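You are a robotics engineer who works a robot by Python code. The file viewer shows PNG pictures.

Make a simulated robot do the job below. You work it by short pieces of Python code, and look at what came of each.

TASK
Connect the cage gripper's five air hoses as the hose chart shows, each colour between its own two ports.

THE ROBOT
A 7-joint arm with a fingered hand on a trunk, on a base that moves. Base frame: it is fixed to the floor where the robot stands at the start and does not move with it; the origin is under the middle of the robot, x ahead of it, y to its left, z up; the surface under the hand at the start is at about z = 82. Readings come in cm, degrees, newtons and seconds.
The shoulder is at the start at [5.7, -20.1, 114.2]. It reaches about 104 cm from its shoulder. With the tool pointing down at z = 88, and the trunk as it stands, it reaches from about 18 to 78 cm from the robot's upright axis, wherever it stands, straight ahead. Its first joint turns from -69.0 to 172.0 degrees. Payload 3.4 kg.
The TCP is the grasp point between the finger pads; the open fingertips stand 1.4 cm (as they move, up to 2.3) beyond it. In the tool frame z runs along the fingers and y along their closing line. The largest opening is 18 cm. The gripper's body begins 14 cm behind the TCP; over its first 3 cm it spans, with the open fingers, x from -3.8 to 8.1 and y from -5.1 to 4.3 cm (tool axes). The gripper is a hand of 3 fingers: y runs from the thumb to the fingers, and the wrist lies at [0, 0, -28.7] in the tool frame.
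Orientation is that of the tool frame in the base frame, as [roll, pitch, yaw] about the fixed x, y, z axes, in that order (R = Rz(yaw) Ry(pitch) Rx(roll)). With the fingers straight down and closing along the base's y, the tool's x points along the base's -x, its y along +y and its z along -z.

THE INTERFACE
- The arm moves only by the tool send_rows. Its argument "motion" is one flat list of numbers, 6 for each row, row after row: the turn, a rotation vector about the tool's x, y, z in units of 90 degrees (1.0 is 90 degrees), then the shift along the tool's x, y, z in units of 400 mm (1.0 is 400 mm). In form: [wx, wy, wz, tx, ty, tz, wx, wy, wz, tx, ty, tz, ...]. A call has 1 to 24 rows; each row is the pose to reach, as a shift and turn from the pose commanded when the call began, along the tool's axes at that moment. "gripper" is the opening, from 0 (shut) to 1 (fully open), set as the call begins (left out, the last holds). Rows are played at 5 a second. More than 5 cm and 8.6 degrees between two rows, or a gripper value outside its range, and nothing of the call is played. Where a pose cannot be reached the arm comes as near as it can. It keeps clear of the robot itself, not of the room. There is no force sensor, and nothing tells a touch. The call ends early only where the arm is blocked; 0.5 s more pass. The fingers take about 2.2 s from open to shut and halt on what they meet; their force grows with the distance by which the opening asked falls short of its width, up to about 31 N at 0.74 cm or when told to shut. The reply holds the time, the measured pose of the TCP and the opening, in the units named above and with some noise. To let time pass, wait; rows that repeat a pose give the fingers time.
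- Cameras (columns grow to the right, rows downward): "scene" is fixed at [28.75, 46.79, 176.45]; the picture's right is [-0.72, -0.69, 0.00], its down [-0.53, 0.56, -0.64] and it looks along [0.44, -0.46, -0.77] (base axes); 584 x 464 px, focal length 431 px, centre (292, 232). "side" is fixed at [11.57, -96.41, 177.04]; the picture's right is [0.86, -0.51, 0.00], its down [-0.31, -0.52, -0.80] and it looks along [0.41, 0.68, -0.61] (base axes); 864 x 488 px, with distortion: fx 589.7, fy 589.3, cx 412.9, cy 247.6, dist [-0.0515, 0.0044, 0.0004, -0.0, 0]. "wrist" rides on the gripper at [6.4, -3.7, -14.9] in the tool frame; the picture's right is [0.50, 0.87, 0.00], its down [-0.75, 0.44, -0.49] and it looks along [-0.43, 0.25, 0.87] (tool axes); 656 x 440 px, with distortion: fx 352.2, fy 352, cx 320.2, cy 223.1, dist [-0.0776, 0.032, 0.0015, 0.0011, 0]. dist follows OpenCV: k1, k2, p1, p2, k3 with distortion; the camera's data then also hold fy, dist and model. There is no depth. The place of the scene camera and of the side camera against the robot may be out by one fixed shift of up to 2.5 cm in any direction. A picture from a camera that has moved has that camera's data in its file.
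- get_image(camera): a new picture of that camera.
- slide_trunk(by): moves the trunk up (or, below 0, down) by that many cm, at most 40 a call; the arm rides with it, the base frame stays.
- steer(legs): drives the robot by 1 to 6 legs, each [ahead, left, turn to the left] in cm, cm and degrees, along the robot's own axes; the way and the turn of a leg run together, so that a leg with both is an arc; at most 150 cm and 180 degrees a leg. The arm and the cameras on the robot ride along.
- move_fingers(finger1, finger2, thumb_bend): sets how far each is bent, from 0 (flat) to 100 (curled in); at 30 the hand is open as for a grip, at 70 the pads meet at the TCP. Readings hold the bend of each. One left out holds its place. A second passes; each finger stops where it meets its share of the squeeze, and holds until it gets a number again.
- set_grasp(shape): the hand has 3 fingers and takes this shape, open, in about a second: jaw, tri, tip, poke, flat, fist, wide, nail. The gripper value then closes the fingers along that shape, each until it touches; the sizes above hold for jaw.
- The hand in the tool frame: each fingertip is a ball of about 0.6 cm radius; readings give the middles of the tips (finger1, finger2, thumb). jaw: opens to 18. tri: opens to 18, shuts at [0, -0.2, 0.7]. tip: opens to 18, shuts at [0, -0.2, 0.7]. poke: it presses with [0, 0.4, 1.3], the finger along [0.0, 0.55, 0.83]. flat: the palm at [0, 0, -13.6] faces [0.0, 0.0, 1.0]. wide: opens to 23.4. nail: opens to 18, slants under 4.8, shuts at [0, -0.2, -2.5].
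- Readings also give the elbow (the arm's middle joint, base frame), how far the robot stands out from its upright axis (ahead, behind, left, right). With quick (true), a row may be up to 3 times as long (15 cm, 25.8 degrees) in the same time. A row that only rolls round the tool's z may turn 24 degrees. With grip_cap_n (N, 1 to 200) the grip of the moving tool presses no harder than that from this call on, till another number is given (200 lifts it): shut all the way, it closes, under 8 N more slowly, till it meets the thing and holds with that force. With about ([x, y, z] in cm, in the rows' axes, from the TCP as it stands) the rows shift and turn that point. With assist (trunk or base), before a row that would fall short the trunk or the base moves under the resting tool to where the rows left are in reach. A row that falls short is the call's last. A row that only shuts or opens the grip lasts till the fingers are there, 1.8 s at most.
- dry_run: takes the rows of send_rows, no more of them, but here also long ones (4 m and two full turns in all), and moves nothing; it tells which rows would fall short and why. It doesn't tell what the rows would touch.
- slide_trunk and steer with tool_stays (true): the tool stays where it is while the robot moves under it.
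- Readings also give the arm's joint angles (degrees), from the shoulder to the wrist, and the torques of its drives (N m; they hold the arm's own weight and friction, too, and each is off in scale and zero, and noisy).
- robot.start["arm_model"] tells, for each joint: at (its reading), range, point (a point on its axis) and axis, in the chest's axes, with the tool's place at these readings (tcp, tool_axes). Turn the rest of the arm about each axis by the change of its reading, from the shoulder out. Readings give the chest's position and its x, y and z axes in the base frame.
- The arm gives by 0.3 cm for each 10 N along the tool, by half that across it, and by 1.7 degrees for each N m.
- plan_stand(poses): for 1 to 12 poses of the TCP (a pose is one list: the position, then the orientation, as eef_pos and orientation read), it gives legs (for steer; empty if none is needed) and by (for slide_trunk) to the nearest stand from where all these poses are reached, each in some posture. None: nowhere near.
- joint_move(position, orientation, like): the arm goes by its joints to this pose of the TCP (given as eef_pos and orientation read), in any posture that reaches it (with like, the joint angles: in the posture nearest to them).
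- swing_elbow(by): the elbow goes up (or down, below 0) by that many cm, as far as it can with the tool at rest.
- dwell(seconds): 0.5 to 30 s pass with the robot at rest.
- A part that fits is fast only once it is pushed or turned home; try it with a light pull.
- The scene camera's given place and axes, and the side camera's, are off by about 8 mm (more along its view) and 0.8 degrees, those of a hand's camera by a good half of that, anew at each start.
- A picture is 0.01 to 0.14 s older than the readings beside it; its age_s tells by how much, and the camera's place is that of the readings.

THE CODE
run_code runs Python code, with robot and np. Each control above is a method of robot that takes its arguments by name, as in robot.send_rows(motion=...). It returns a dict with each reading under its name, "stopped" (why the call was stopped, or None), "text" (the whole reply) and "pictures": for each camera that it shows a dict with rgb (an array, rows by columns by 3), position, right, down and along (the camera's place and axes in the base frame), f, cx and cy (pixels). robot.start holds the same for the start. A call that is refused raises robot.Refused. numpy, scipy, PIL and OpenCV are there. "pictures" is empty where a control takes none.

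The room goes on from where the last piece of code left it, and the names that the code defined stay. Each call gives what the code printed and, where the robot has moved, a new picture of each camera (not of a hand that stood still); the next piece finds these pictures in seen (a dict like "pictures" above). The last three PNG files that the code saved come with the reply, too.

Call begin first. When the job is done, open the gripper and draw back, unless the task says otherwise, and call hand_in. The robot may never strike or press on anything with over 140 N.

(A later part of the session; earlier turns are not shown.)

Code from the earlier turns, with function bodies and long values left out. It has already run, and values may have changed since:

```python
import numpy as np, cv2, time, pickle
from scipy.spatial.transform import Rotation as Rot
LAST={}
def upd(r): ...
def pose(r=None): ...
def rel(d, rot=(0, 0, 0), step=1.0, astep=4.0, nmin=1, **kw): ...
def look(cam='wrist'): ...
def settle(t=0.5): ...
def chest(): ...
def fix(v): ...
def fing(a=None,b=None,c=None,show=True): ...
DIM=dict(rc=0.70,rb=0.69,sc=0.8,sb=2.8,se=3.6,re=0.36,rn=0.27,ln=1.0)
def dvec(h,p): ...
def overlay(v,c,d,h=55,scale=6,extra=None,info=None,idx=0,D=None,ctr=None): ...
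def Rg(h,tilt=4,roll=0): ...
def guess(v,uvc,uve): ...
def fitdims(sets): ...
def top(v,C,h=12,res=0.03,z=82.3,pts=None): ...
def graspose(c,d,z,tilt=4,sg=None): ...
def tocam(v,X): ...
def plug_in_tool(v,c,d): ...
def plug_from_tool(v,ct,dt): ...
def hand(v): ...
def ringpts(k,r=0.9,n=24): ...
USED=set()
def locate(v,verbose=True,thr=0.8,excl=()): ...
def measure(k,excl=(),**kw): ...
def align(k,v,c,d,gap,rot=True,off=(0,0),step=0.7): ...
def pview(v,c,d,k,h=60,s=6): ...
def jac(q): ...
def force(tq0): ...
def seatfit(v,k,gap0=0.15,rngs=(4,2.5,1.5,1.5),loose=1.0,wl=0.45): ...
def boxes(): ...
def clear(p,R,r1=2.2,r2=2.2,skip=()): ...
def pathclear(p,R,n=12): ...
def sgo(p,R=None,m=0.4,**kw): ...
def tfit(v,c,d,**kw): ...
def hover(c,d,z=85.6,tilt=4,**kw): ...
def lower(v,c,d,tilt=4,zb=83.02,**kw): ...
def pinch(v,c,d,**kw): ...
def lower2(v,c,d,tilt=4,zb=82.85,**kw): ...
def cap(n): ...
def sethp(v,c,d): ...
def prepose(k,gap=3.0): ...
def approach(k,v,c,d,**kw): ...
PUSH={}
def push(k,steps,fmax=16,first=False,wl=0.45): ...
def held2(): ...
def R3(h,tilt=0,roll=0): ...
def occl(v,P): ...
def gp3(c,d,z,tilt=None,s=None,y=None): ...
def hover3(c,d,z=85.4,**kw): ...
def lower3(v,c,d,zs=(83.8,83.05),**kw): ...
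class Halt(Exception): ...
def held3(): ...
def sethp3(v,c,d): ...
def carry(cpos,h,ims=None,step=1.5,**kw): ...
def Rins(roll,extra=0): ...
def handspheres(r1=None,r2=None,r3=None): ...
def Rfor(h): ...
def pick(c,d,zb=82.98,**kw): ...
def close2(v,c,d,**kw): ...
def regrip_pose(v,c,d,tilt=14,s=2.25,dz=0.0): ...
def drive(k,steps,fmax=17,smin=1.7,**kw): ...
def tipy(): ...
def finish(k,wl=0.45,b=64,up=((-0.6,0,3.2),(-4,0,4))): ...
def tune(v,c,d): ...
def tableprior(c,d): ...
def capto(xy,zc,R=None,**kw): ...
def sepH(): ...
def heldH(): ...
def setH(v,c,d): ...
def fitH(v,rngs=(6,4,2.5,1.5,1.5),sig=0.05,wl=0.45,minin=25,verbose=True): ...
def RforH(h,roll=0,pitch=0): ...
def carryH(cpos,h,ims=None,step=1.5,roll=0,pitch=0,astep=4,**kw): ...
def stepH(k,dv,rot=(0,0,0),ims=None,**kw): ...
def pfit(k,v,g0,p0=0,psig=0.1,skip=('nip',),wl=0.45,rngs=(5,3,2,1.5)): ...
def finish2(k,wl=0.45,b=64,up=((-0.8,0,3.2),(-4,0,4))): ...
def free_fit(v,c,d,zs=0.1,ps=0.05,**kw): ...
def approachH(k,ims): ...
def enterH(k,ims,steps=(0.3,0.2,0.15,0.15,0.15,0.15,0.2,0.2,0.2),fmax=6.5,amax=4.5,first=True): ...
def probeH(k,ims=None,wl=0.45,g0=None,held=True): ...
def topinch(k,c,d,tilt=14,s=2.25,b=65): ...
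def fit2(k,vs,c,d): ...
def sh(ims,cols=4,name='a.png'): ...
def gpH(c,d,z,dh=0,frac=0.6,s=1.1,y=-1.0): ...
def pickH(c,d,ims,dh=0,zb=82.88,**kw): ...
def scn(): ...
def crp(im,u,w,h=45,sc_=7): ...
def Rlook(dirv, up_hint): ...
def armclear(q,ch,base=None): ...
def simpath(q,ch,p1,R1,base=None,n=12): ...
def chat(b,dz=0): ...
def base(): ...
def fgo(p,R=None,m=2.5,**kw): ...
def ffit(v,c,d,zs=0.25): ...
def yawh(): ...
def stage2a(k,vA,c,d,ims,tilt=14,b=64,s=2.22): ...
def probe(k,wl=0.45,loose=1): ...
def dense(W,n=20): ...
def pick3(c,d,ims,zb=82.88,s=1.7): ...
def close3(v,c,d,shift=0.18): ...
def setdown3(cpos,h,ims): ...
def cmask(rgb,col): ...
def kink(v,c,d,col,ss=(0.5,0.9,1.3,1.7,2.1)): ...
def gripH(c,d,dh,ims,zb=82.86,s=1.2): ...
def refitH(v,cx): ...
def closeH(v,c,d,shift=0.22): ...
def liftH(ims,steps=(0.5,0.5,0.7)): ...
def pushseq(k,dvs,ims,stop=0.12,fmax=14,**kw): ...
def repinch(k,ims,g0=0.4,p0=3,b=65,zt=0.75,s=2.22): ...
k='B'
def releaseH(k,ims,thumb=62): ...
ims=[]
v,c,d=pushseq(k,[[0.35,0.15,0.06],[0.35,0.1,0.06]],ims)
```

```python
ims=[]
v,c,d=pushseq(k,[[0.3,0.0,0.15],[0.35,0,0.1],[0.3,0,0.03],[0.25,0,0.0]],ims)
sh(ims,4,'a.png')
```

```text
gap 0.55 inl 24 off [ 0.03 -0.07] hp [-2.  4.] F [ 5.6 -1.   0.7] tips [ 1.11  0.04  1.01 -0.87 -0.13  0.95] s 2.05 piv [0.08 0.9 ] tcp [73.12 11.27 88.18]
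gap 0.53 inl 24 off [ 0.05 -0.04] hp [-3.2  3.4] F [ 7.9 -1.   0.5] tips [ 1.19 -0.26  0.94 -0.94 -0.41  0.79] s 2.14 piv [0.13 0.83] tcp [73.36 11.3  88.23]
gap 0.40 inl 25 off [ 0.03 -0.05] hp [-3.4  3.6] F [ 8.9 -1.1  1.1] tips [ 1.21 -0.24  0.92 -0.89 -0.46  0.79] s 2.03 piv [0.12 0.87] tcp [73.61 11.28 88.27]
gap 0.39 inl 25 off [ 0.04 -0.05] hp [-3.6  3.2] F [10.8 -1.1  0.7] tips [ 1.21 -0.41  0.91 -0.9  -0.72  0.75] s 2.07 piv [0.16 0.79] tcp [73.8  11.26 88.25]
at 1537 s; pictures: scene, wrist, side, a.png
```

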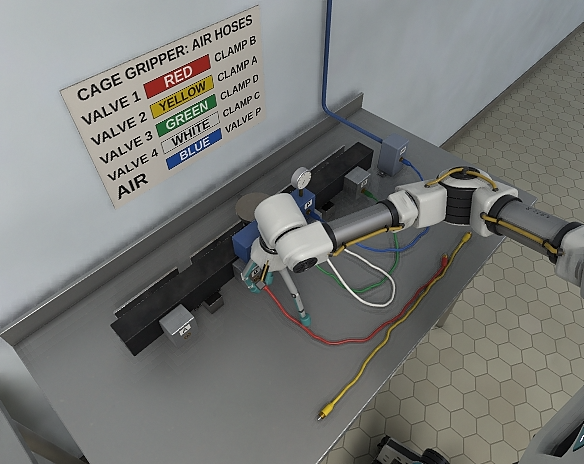

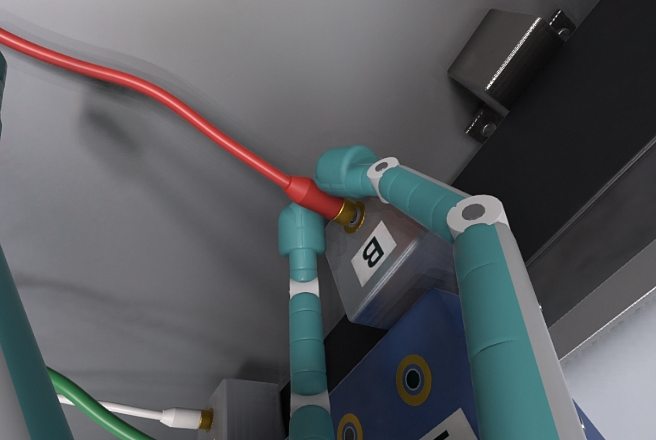

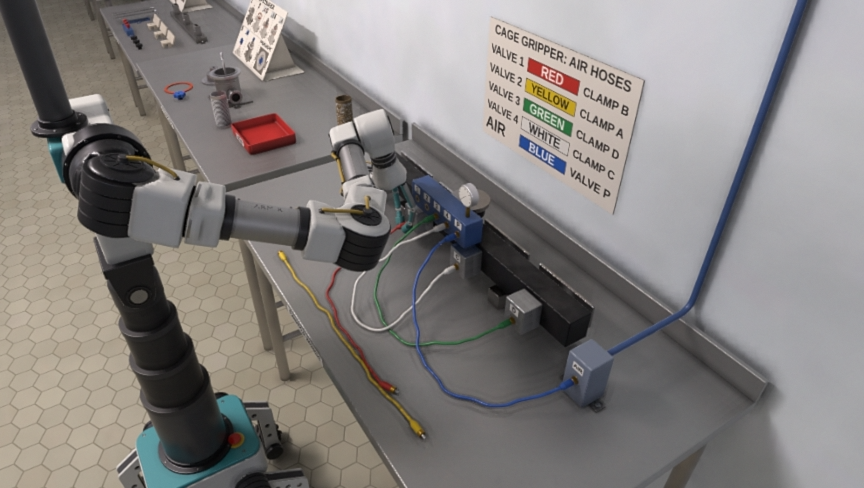

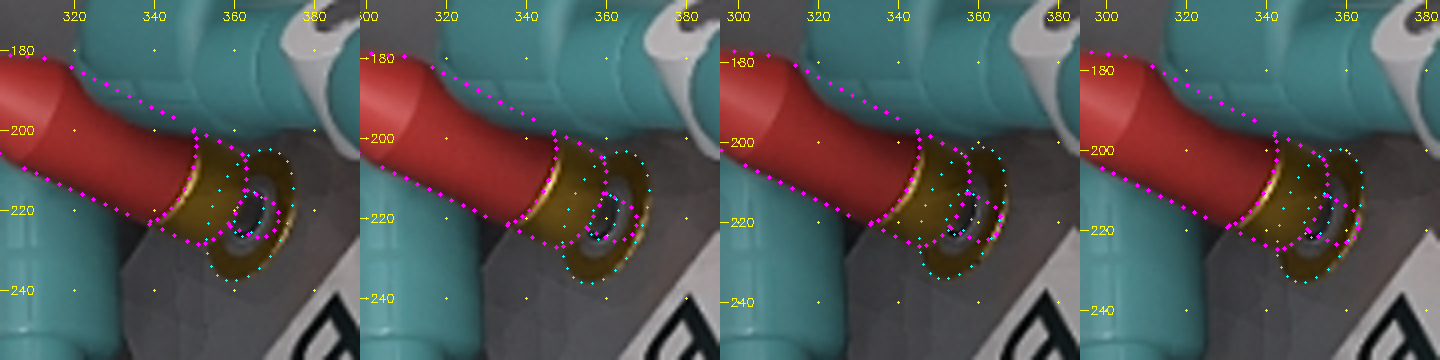

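```python
ims=[]
v,c,d=pushseq(k,[[0.15,-0.14,0.06],[0.2,-0.04,0.02],[0.2,0,0.0],[0.15,0,0.0]],ims)
sh(ims,4,'a.png')
```

```text
gap 0.35 inl 23 off [ 0.03 -0.05] hp [-3.1  3.8] F [11.6 -1.5  0.5] tips [ 1.21 -0.41  0.91 -0.76 -0.75  0.68] s 1.99 piv [0.18 0.78] tcp [73.95 11.2  88.23]
gap 0.32 inl 22 off [ 0.03 -0.03] hp [-2.6  1.5] F [12.1 -2.   0.8] tips [ 1.27 -0.48  0.94 -0.75 -0.81  0.62] s 1.91 piv [0.22 0.75] tcp [74.11 11.15 88.31]
gap -0.04 inl 25 off [ 0.08 -0.01] hp [-1.8  1.7] F [ 9.3 -1.9  0.7] tips [ 1.27 -0.48  0.94 -0.76 -0.62  0.7 ] s 1.83 piv [0.23 0.79] tcp [74.46 11.15 88.35]
at 1540 s; pictures: scene, wrist, side, a.png
```

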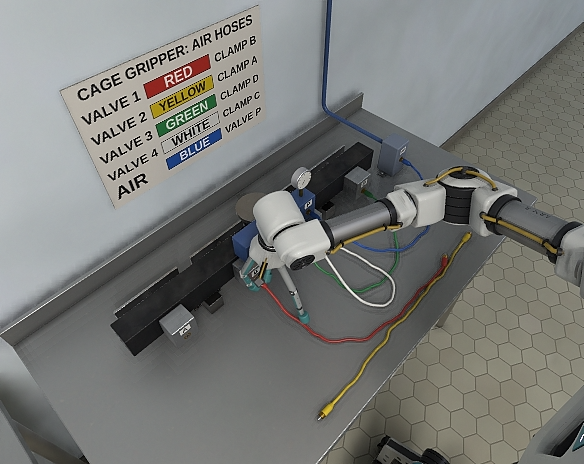

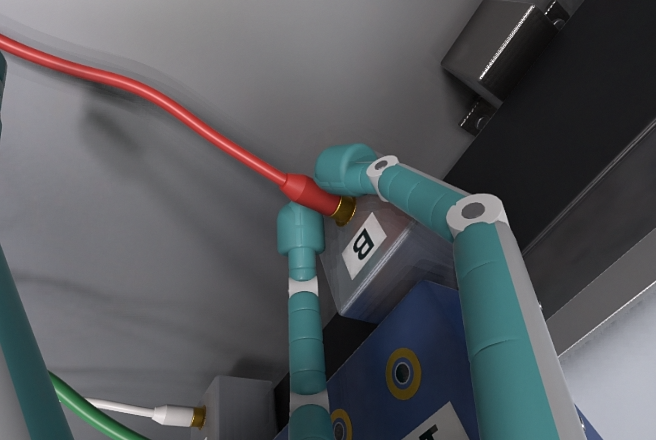

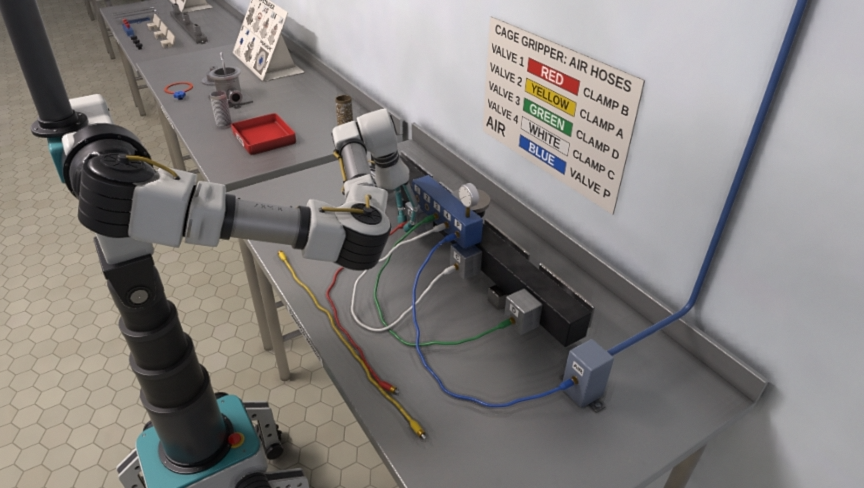

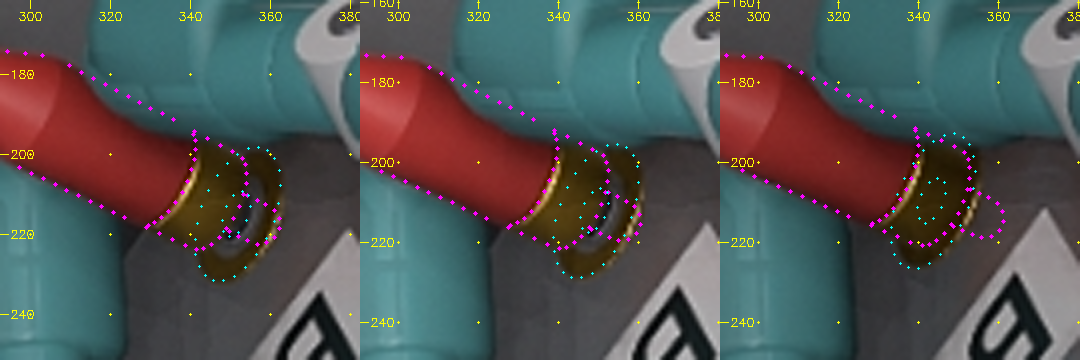

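```python
ims=[]
rel([0.1,0.05,0],step=0.25); settle(); v,c,d=probe(k); ims.append(pview(v,c,d,k,45,5))
try:
    if held2(): ims+=finish2(k,b=64)
except Halt as e: print('HALT',e)
sh(ims,3,'a.png'); print(USED)
```

```text
gap -0.04 inl 24 off [ 0.07 -0.01] hp [-2.1  1.7] F [10.1 -0.3  0.8] tips [ 1.27 -0.48  0.94 -0.73 -0.81  0.74] s 1.89 piv [0.21 0.77] tcp [74.48 11.17 88.34]
gap -0.05 inl 23 off [ 0.03 -0.02] hp [-1.3  1.5] F [-2.1 -2.   0.9] tips [ 1.22  0.36  1.04 -0.76  0.1   0.87] s 1.98 piv [0.19 1.02] tcp [73.48 11.13 88.37]
gap -0.05 inl 23 off [-0.01 -0.02] hp [1.5 0.5] F [-7.8 -2.   1.9] tips [ 1.3   0.82  1.17 -0.85  0.63  0.98] s 2.05 piv [0.16 1.17] tcp [72.87 11.02 88.43]
gap -0.04 inl 32 off [ 0.01 -0.04] hp [ 1.  -1.7] F [ 0.2  0.  -0.3] tips [ 1.7   1.03  0.71 -1.73  0.98  0.63] s 2.32 piv [0.12 1.13] tcp [72.31 11.09 88.4 ]
DONE B gaps -0.04713583301121105 -0.04799895518580399 -0.04382747373645657
{'4', 'D', 'C', '3', 'AIR', 'P', 'B'}
at 1550 s; pictures: scene, wrist, side, a.png
```

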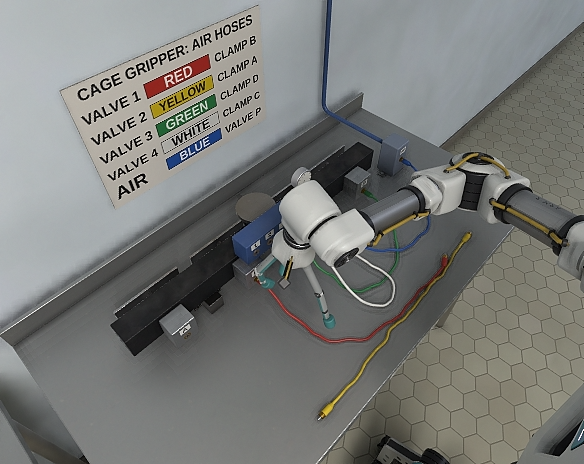

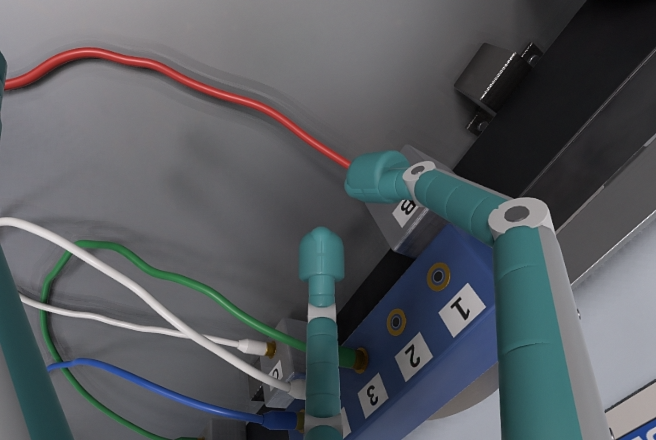

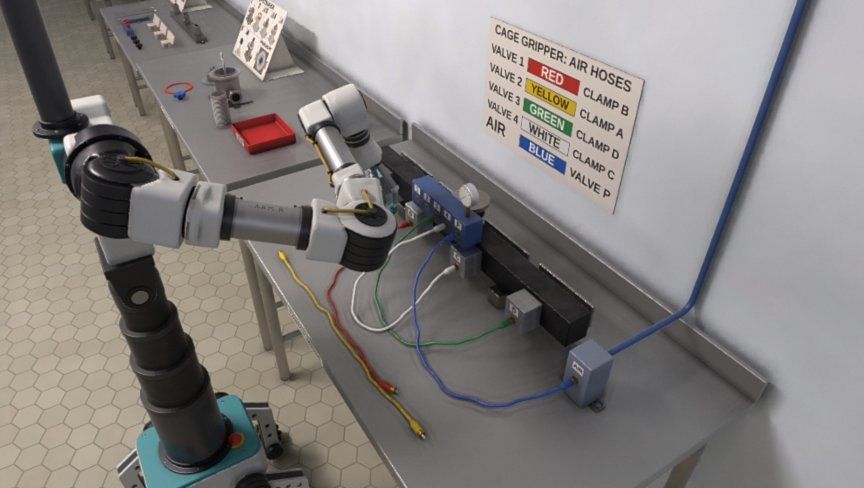

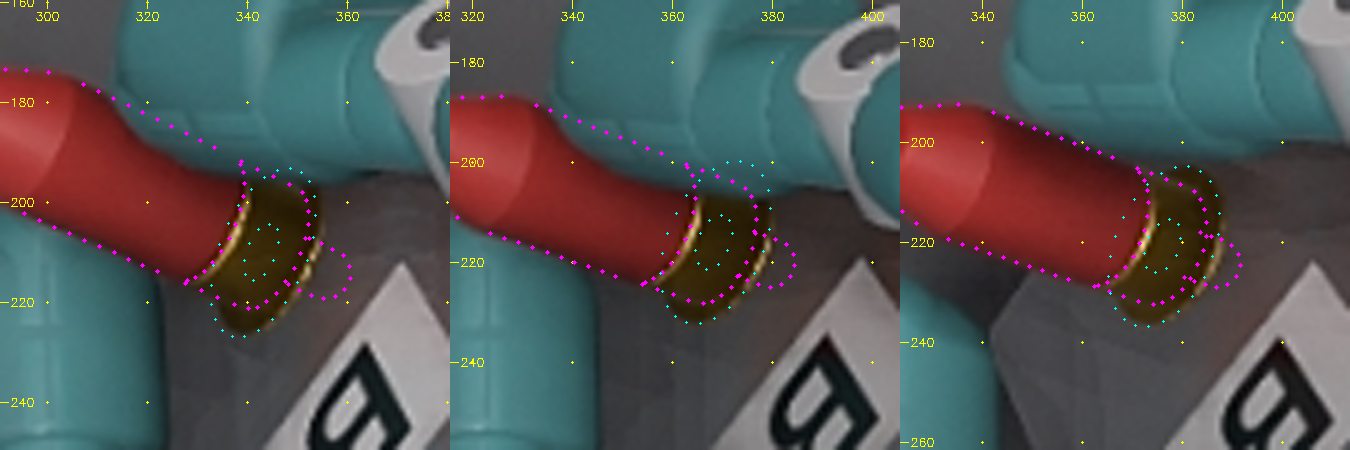

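```python
ok=sgo([63,14,104],Rg(0,0),step=2.5,astep=6)
fing(69,69,62)
ok=fgo([56,16,104],R3(0,0),step=3,astep=8)
upd(robot.steer(legs=[[0,9,0]])); print(base(),pose()[0],LAST['stopped'])
ok=fgo([45,20,96],R3(88,0),step=3,astep=8); settle()
v=fix(look()); print(pose()[0],LAST['joint angles'])
```

```text
(69, 69, 62) [[0.69, 0.38, 0.73], [-0.78, 0.41, 0.72], [-0.01, -4.15, 1.48]] [69.0, 69.0, 62.0] None
sim [  86.   24.  -76.  119.   92. -102.    5.] (21.0, 'top') 0.000
   at [ 56.1  16.2 104. ] [89.6, 23.6, -79.1, 118.6, 93.4, -99.8, 5.4] [49.22, -19.3, 126.48] [(21.2, 'top'), (42.1, 'wall')]
[ 9.77 21.88  0.1 ] [ 56.1   24.52 104.04] None
sim [ 81.  36. -86. 143.  83. -95. -72.] (13.0, 'top') 0.000
   at [44.8 21.5 96. ] [80.8, 34.0, -85.2, 142.2, 83.4, -96.2, -70.7] [45.63, -16.73, 121.34] [(13.1, 'top'), (53.2, 'wall')]
[44.91 20.9  96.03] [81.3, 30.2, -85.6, 140.3, 83.8, -97.1, -68.6]
at 1562 s; pictures: scene, wrist, side
```

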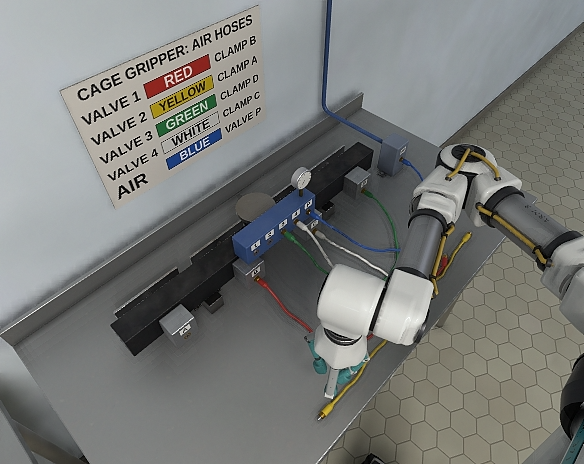

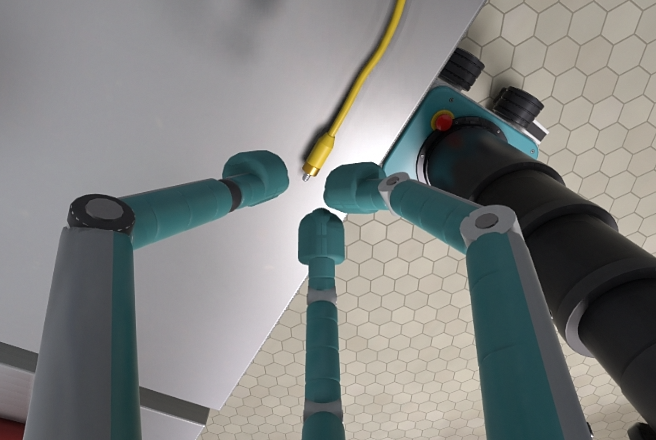

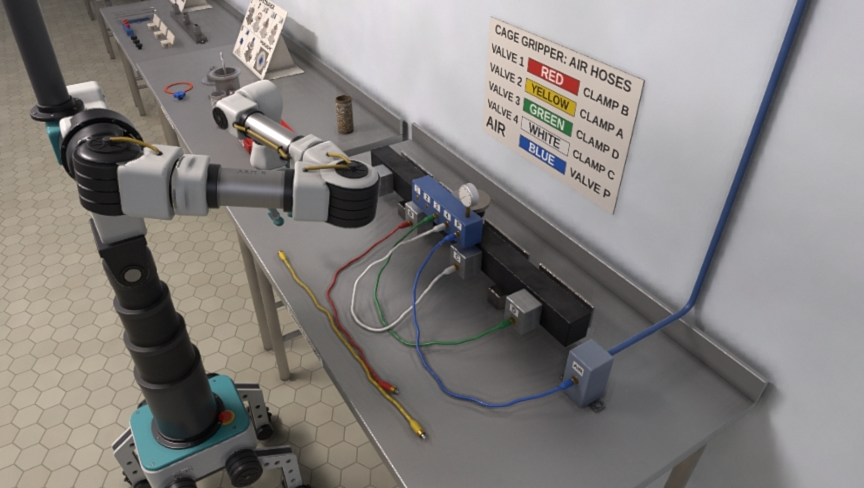

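```python
ims=[]
c,d=guess(v,(310,172),(330,134)); c,d=tfit(v,c,d); ims.append(overlay(v,c,d,50,4))
p,R=gpH(c,d,85.6,0,s=1.2)
ok=fgo(p+[0,0,3],R,step=2,m=1.5) and sgo(p,R,step=1.5); settle(); v=fix(look()); c,d=tfit(v,c,d); ims.append(overlay(v,c,d,50,4))
dh=kink(v,c,d,'yellow'); print(LAST['joint angles'])
sh(ims,2,'a.png')
```

```text
table plug [44.24  23.977 82.694] [88.624 -0.445] inl 60 60
sim [ 74.  34. -93. 142.  71. -93. -71.] (6.3, 'top') 0.000
   at [43.1 16.6 89.2] [74.5, 36.5, -93.8, 143.3, 70.7, -92.6, -71.5] [43.89, -18.94, 117.65] [(6.2, 'top'), (50.1, 'leg')]
table plug [44.273 24.244 82.686] [88.358 -0.019] inl 33 37
kink 0.2 off0 -0.00 [-0.01  0.    0.   -0.01 -0.01] w [0.9  0.54 0.57 0.54 0.51]
[72.3, 30.6, -96.8, 138.9, 67.0, -92.9, -69.9]
at 1565 s; pictures: scene, wrist, side, a.png
```

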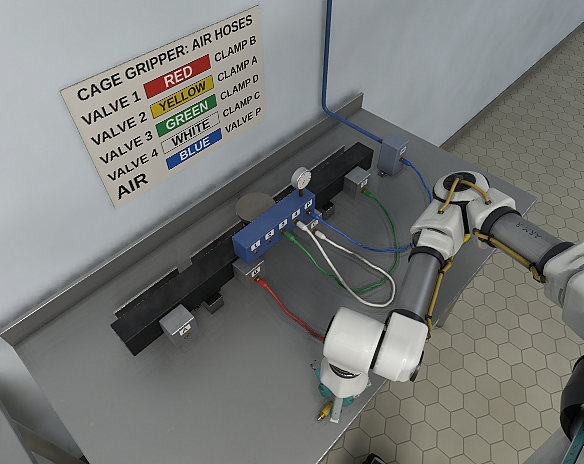

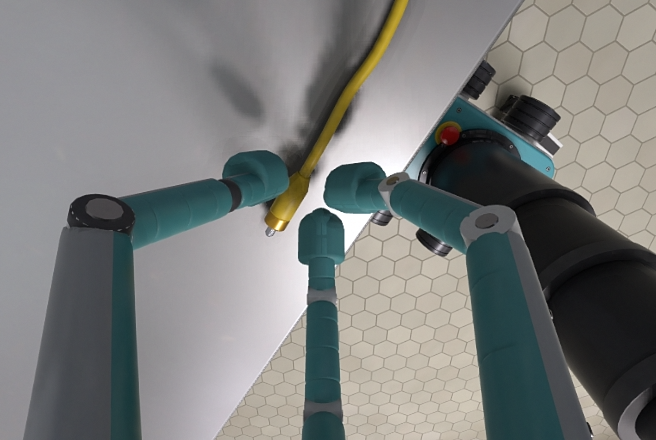

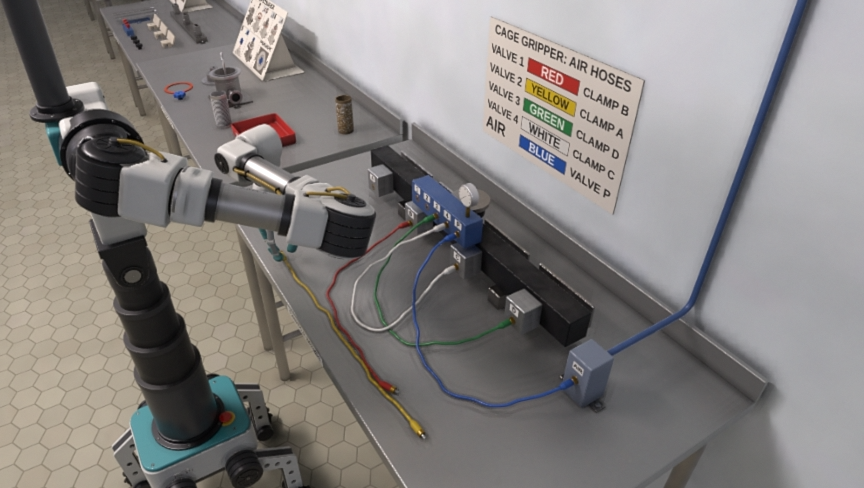

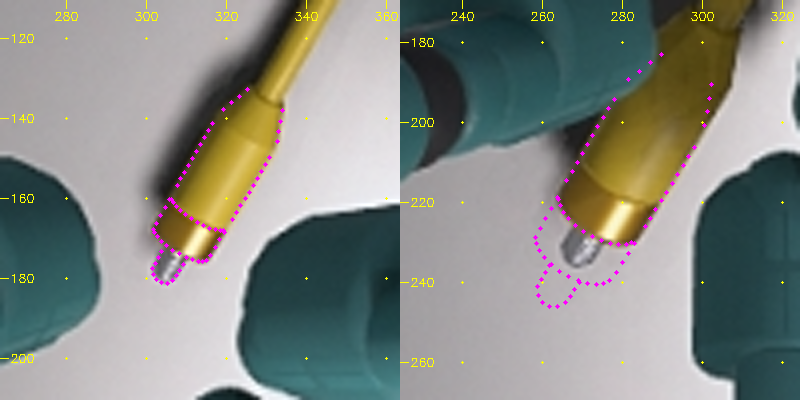

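```python
ims=[]
settle(1.5); v=fix(look()); print(hand(v)[0],pose()[0],p)
c,d=tfit(v,np.array([44.24,23.98,82.68]),dvec(88.5,0)); ims.append(overlay(v,c,d,50,4))
c2,d2=tfit(v,np.array([44.24,23.4,82.68]),dvec(88.5,0)); ims.append(overlay(v,c2,d2,50,4))
sh(ims,2,'a.png')
```

```text
[43.172 20.647 86.403] [43.26 20.66 86.41] [43.125 19.203 86.32 ]
table plug [44.319 24.021 82.67 ] [88.773 -0.143] inl 24 29
table plug [44.307 23.202 82.729] [89.003 -0.536] inl 50 53
at 1566 s; pictures: scene, wrist, side, a.png
```

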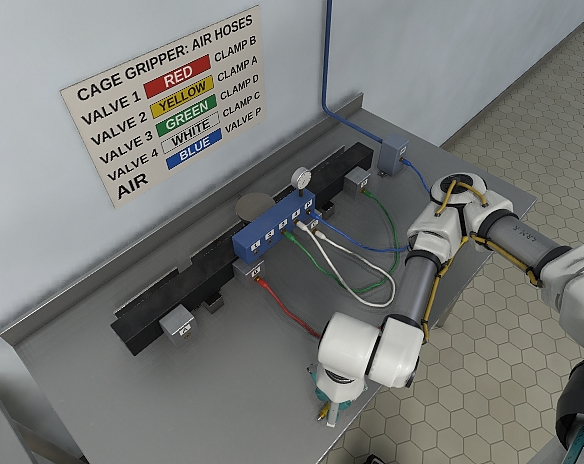

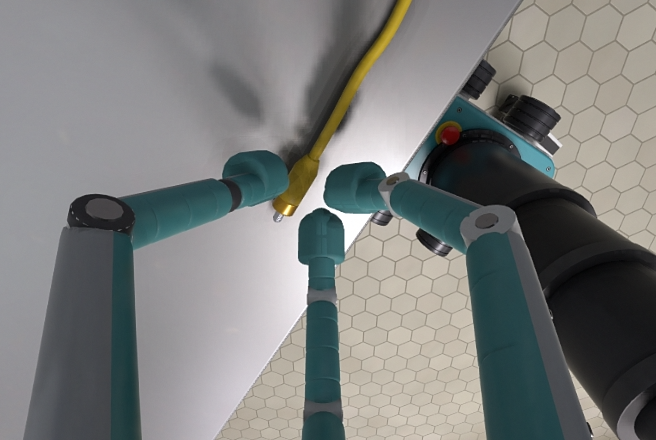

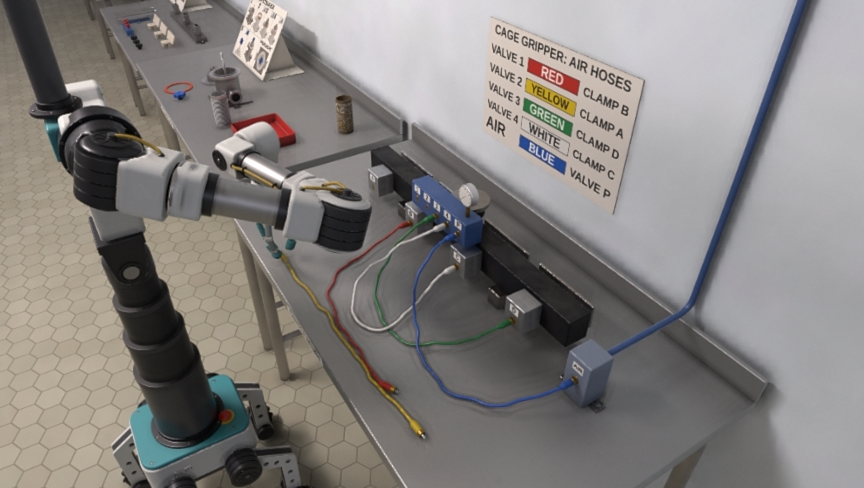

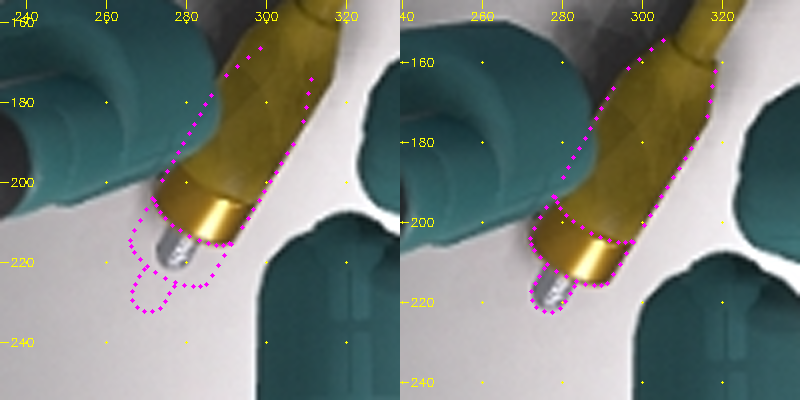

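```python
settle0=settle
def rest(n=6):
    for i in range(n):
        q=np.array(LAST['joint angles']); settle0()
        if np.abs(np.array(LAST['joint angles'])-q).max()<0.35: break
c,d=c2,d2; dh=kink(v,c,d,'yellow')
def pickH(c,d,ims,dh=0,zb=82.88,pre=True,**kw):
    p,R=gpH(c,d,85.4,dh,**kw); print('clear',clear(p-[0,0,2.5],R))
    if pre:
        if not sgo(p+[0,0,3],R): raise Halt('move')
        rest()
    if not sgo(p,R,step=1.0): raise Halt('move')
    rest(); v=fix(look()); c,d=tfit(v,c,d); ims.append(overlay(v,c,d,70,4))
    for z in (83.7,zb):
        p,R=gpH(c,d,z,dh,**kw); t,Rh=hand(v); rv=Rot.from_matrix(R@Rh.T).as_rotvec(degrees=True)
        rel(p-t,rv if z>83.5 else (0,0,0),step=0.6); rest(); v=fix(look()); c,d=tfit(v,c,d,rngs=(4,2.5,1.5,1.5))
        print('  in tool',plug_in_tool(v,c,d),'tcp',hand(v)[0],LAST['joint torques'][:4],LAST['fingertips'])
    ims.append(overlay(v,c,d,70,4)); return v,c,d
ims=[]
try:
    v,c,d=pickH(c,d,ims,dh=0,zb=82.86,s=1.2,pre=False)
    tune(v,c,d); c,d=tfit(v,c,d)
except Halt as e: print('HALT',e)
sh(ims,3,'a.png'); print(LAST['joint angles'],armclear(np.array(LAST['joint angles']),chest(),base()))
```

```text
kink -0.6 off0 0.01 [0.02 0.02 0.02 0.03 0.03] w [0.54 0.51 0.51 0.54 0.57]
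clear [(23.12, 'plugB', 42), (25.63, 'plug3', 49), (26.02, 'clampB', 42)]
table plug [44.34  23.3   82.776] [88.983 -0.609] inl 60 60
table plug [44.232 23.373 82.776] [88.987 -0.527] inl 55 60
  in tool (array([-4.584, -0.966,  1.594]), array([-1.   ,  0.007,  0.014])) tcp [43.159 18.808 84.355] [15.96, 1.28, 7.27, 3.97] [[0.72, 0.36, 0.63], [-0.78, 0.49, 0.75], [0.02, -2.51, 0.71]]
table plug [44.242 23.379 82.764] [88.744 -0.563] inl 57 60
  in tool (array([-4.841, -0.997,  0.831]), array([-1.   ,  0.002,  0.014])) tcp [43.131 18.56  83.579] [16.23, 0.64, 7.18, 3.81] [[0.72, 0.36, 0.63], [-0.78, 0.49, 0.75], [0.02, -2.51, 0.71]]
0.665 [44.29 23.16 83.01] [89.2 -3.2]
0.675 [44.26 23.28 82.87] [89. -2.]
0.685 [44.24 23.4  82.74] [88.8 -0.9]
0.695 [44.21 23.52 82.59] [88.5  0.2]
0.705 [44.19 23.65 82.45] [88.3  1.3]
rb 0.685
table plug [44.233 23.431 82.703] [88.655 -0.277] inl 56 60
[69.4, 35.5, -99.1, 138.9, 62.0, -89.5, -73.5] [(0.8, 'top'), (50.2, 'leg')]
at 1572 s; pictures: scene, wrist, side, a.png
```

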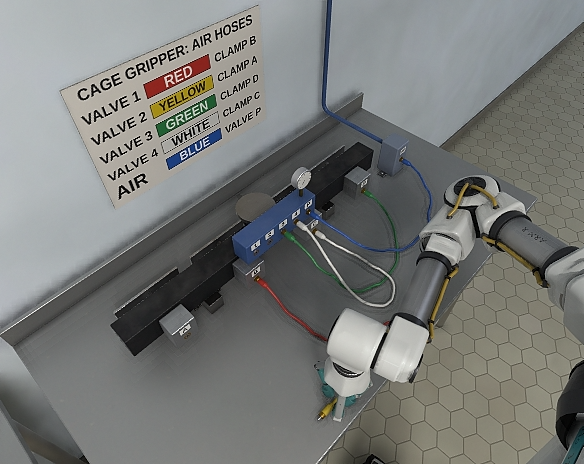

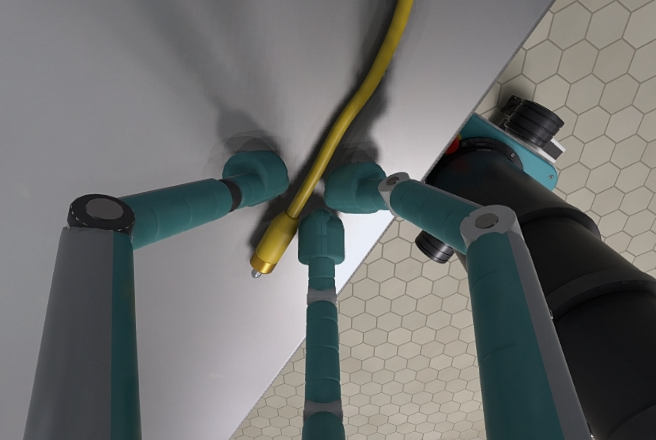

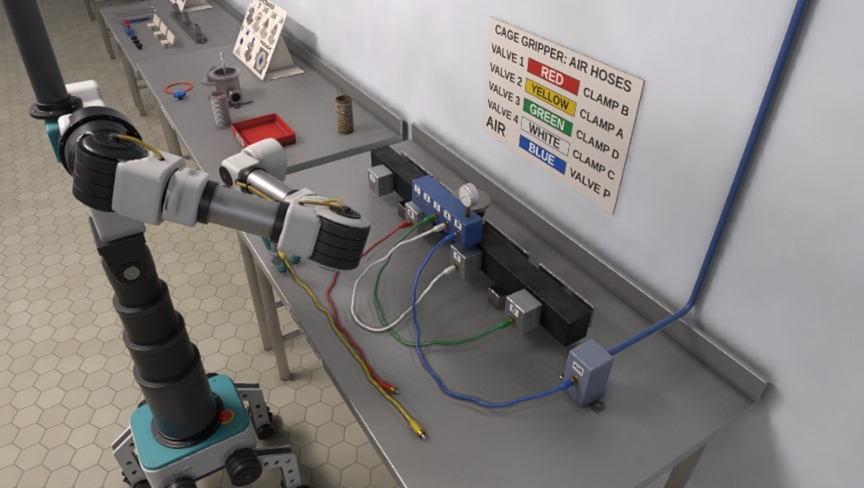

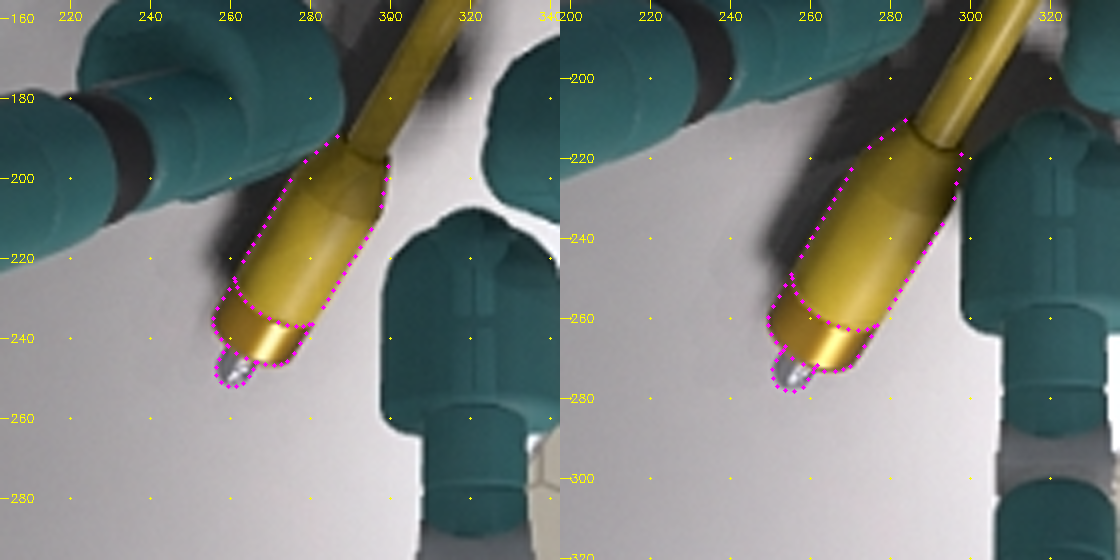

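```python
DIM.update(rb=0.688,re=0.393)
ims=[]
try:
    v,c,d=closeH(v,c,d); ims.append(overlay(v,c,d,50,3))
    v,c,d=liftH(ims)
except Halt as e: print('HALT',e)
sh(ims,4,'a.png')
```

```text
(71, 71, 71) [[0.39, 0.49, 0.66], [-0.49, 0.57, 0.72], [-0.02, -1.02, 0.74]] [70.0, 70.0, 69.0] None
[[0.39, 0.49, 0.66], [-0.49, 0.57, 0.72], [-0.02, -1.02, 0.74]] sep 1.55
table plug [44.001 23.418 82.716] [85.654 -0.14 ] inl 52 55
  grip in tool [-4.899 -0.533  0.92 ] [-0.999 -0.051  0.006] joint [-1.304 -0.347  0.9  ]
t 1576.1 in hand c [-4.84 -0.5   1.12] jt [-1.26 -0.34  0.89] yaw/tilt -2.6 3.6 | world [44.01 23.34 83.02] hp [86.  -3.4] inl 51 53 sep 1.55
t 1577.4 in hand c [-4.86 -0.51  1.13] jt [-1.28 -0.32  0.89] yaw/tilt -3.0 3.8 | world [43.97 23.42 83.49] hp [85.6 -3.6] inl 52 54 sep 1.55
t 1578.9 in hand c [-4.87 -0.49  1.14] jt [-1.28 -0.31  0.9 ] yaw/tilt -2.8 3.8 | world [43.87 23.34 84.23] hp [85.8 -3.6] inl 50 54 sep 1.55
at 1579 s; pictures: scene, wrist, side, a.png
```

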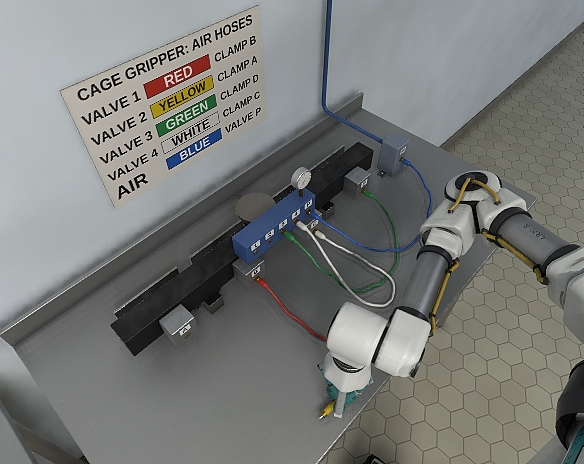

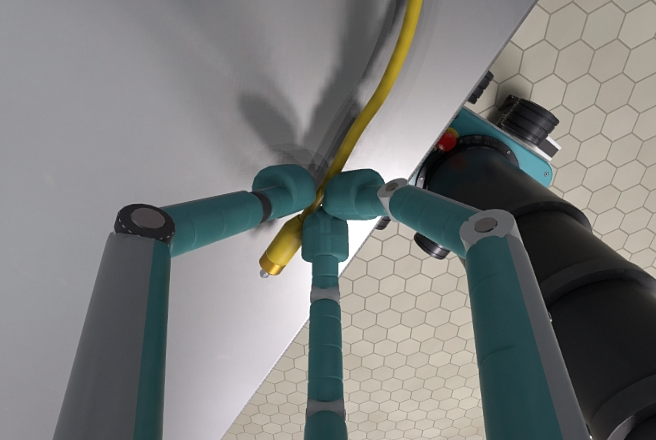

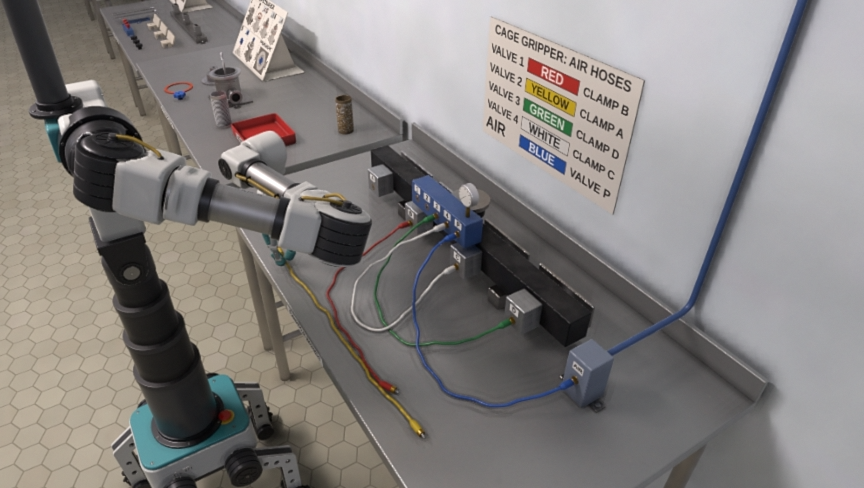

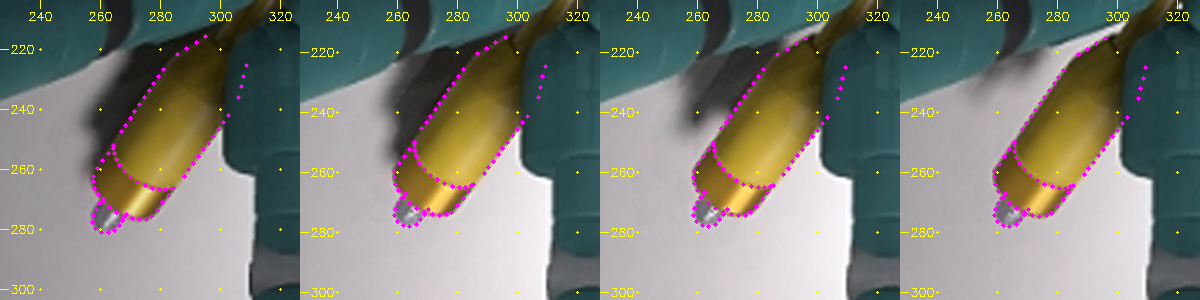

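```python
ims=[]; k='A'
try:
    v,c,d=carryH([44.5,35,85],86,ims,step=1.0)
    v,c,d=carryH([46,46,85],85,ims,step=1.2)
    v,c,d=carryH([50,55.5,85],78,ims,step=1.2)
except Halt as e: print('HALT',e)
sh(ims,4,'a.png'); print(LAST['joint angles'])
```

```text
t 1581.7 in hand c [-4.88 -0.54  1.16] jt [-1.29 -0.33  0.9 ] yaw/tilt -3.3 4.1 | world [44.54 35.06 84.95] hp [85.6 -0.6] inl 52 54 sep 1.55
t 1584.2 in hand c [-4.86 -0.57  1.15] jt [-1.28 -0.33  0.9 ] yaw/tilt -3.8 4.0 | world [45.83 45.73 85.16] hp [84.7  0.2] inl 50 53 sep 1.55
t 1586.6 in hand c [-4.88 -0.54  1.17] jt [-1.29 -0.33  0.91] yaw/tilt -3.3 4.3 | world [49.93 55.6  84.95] hp [78.7  0.2] inl 52 55 sep 1.55
[70.8, -10.1, -92.6, 93.8, 68.3, -88.2, -68.0]
at 1587 s; pictures: scene, wrist, side, a.png
```

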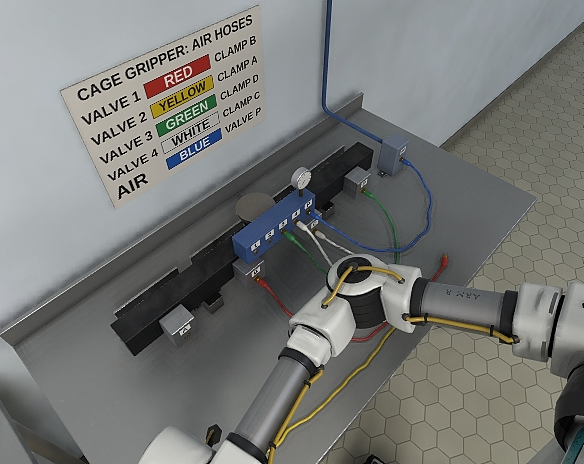

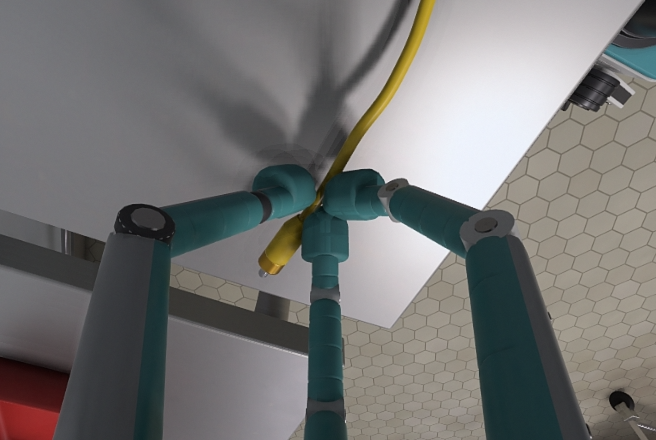

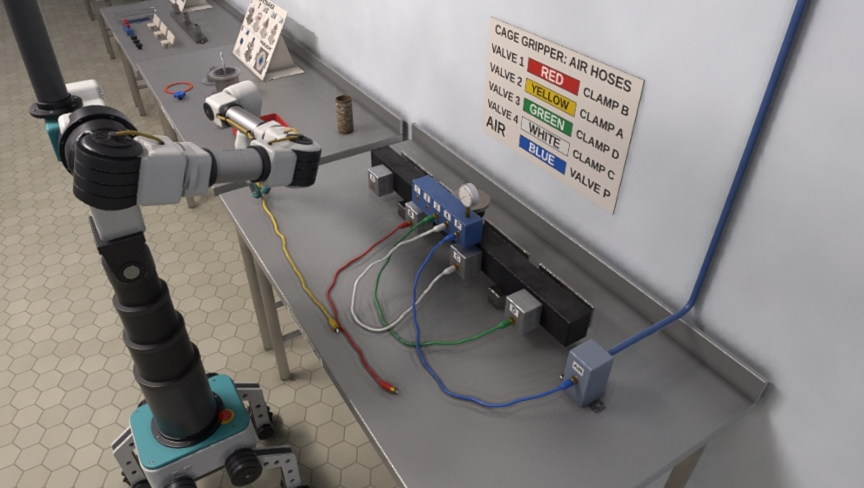

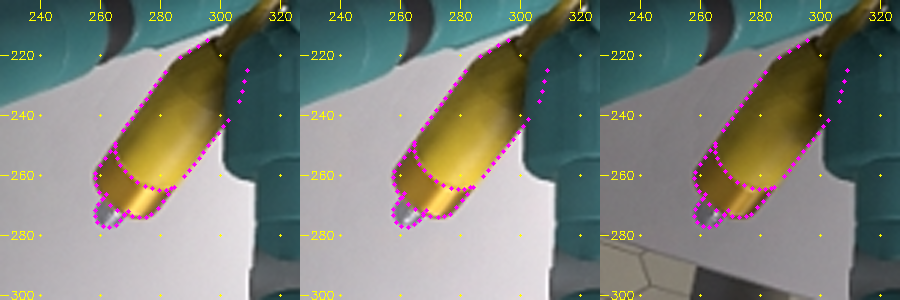

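```python
ims=[]
try:
    v,c,d=carryH([51,56,94],78,ims,step=1.0,pitch=8)
    v,c,d=carryH([54,56.5,103],76,ims,step=1.0,pitch=18)
except Halt as e: print('HALT',e)
sh(ims,4,'a.png'); print(LAST['joint angles'])
```

```text
t 1588.9 in hand c [-4.86 -0.54  1.09] jt [-1.27 -0.34  0.86] yaw/tilt -3.3 3.7 | world [50.91 55.73 94.02] hp [77.8  8.2] inl 53 55 sep 1.55
t 1593.0 in hand c [-4.88 -0.58  1.07] jt [-1.29 -0.34  0.87] yaw/tilt -3.8 3.2 | world [ 54.02  56.57 103.07] hp [75.3 18.7] inl 50 54 sep 1.55
[77.2, -1.9, -77.6, 107.3, 69.0, -87.1, -64.2]
at 1593 s; pictures: scene, wrist, side, a.png
```

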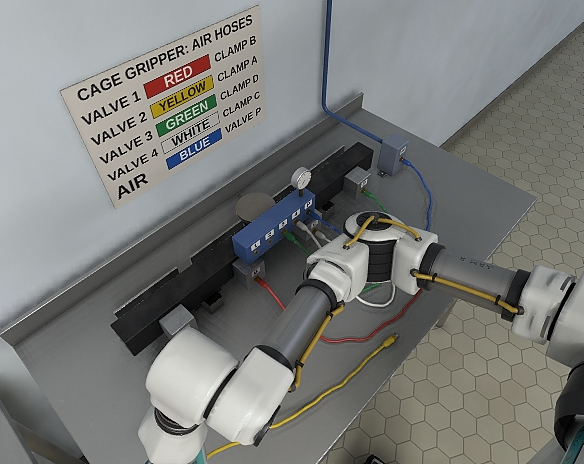

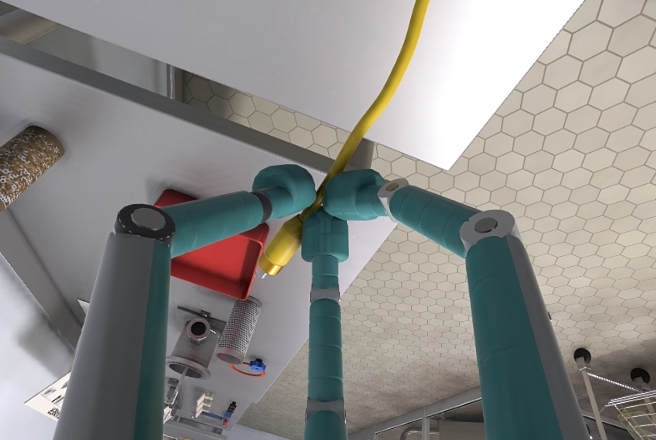

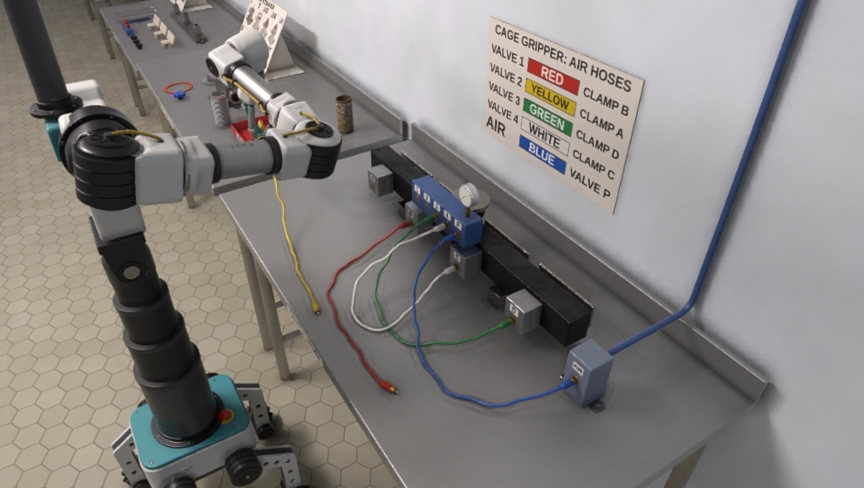

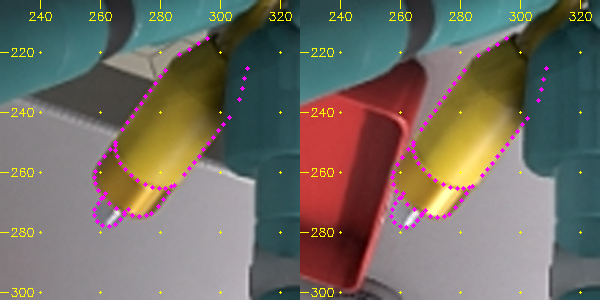

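```python
ims=[]
try:
    v,c,d=carryH([64,57,99],50,ims,step=1.2,pitch=10)
    v,c,d=carryH([71,53,92],15,ims,step=1.2,pitch=3)
    v,c,d=carryH([73,45,88.5],-18,ims,step=1.2)
except Halt as e: print('HALT',e)
sh(ims,4,'a.png'); print(LAST['joint angles'])
```

```text
t 1595.4 in hand c [-4.92 -0.4   1.11] jt [-1.33 -0.3   0.9 ] yaw/tilt -1.6 3.4 | world [63.63 57.2  98.89] hp [52.3  9.6] inl 50 54 sep 1.55
t 1599.6 in hand c [-4.84 -0.07  0.88] jt [-1.24 -0.21  0.92] yaw/tilt 2.2 -0.5 | world [70.79 53.35 92.24] hp [19.2  6.9] inl 51 52 sep 1.57
t 1602.9 in hand c [-4.95  0.03  1.04] jt [-1.36 -0.22  0.92] yaw/tilt 3.9 1.9 | world [73.2  44.97 88.4 ] hp [-16.5  -2.4] inl 46 53 sep 1.59
[73.1, -18.3, -75.8, 53.6, 64.6, -95.0, -0.9]
at 1603 s; pictures: scene, wrist, side, a.png
```

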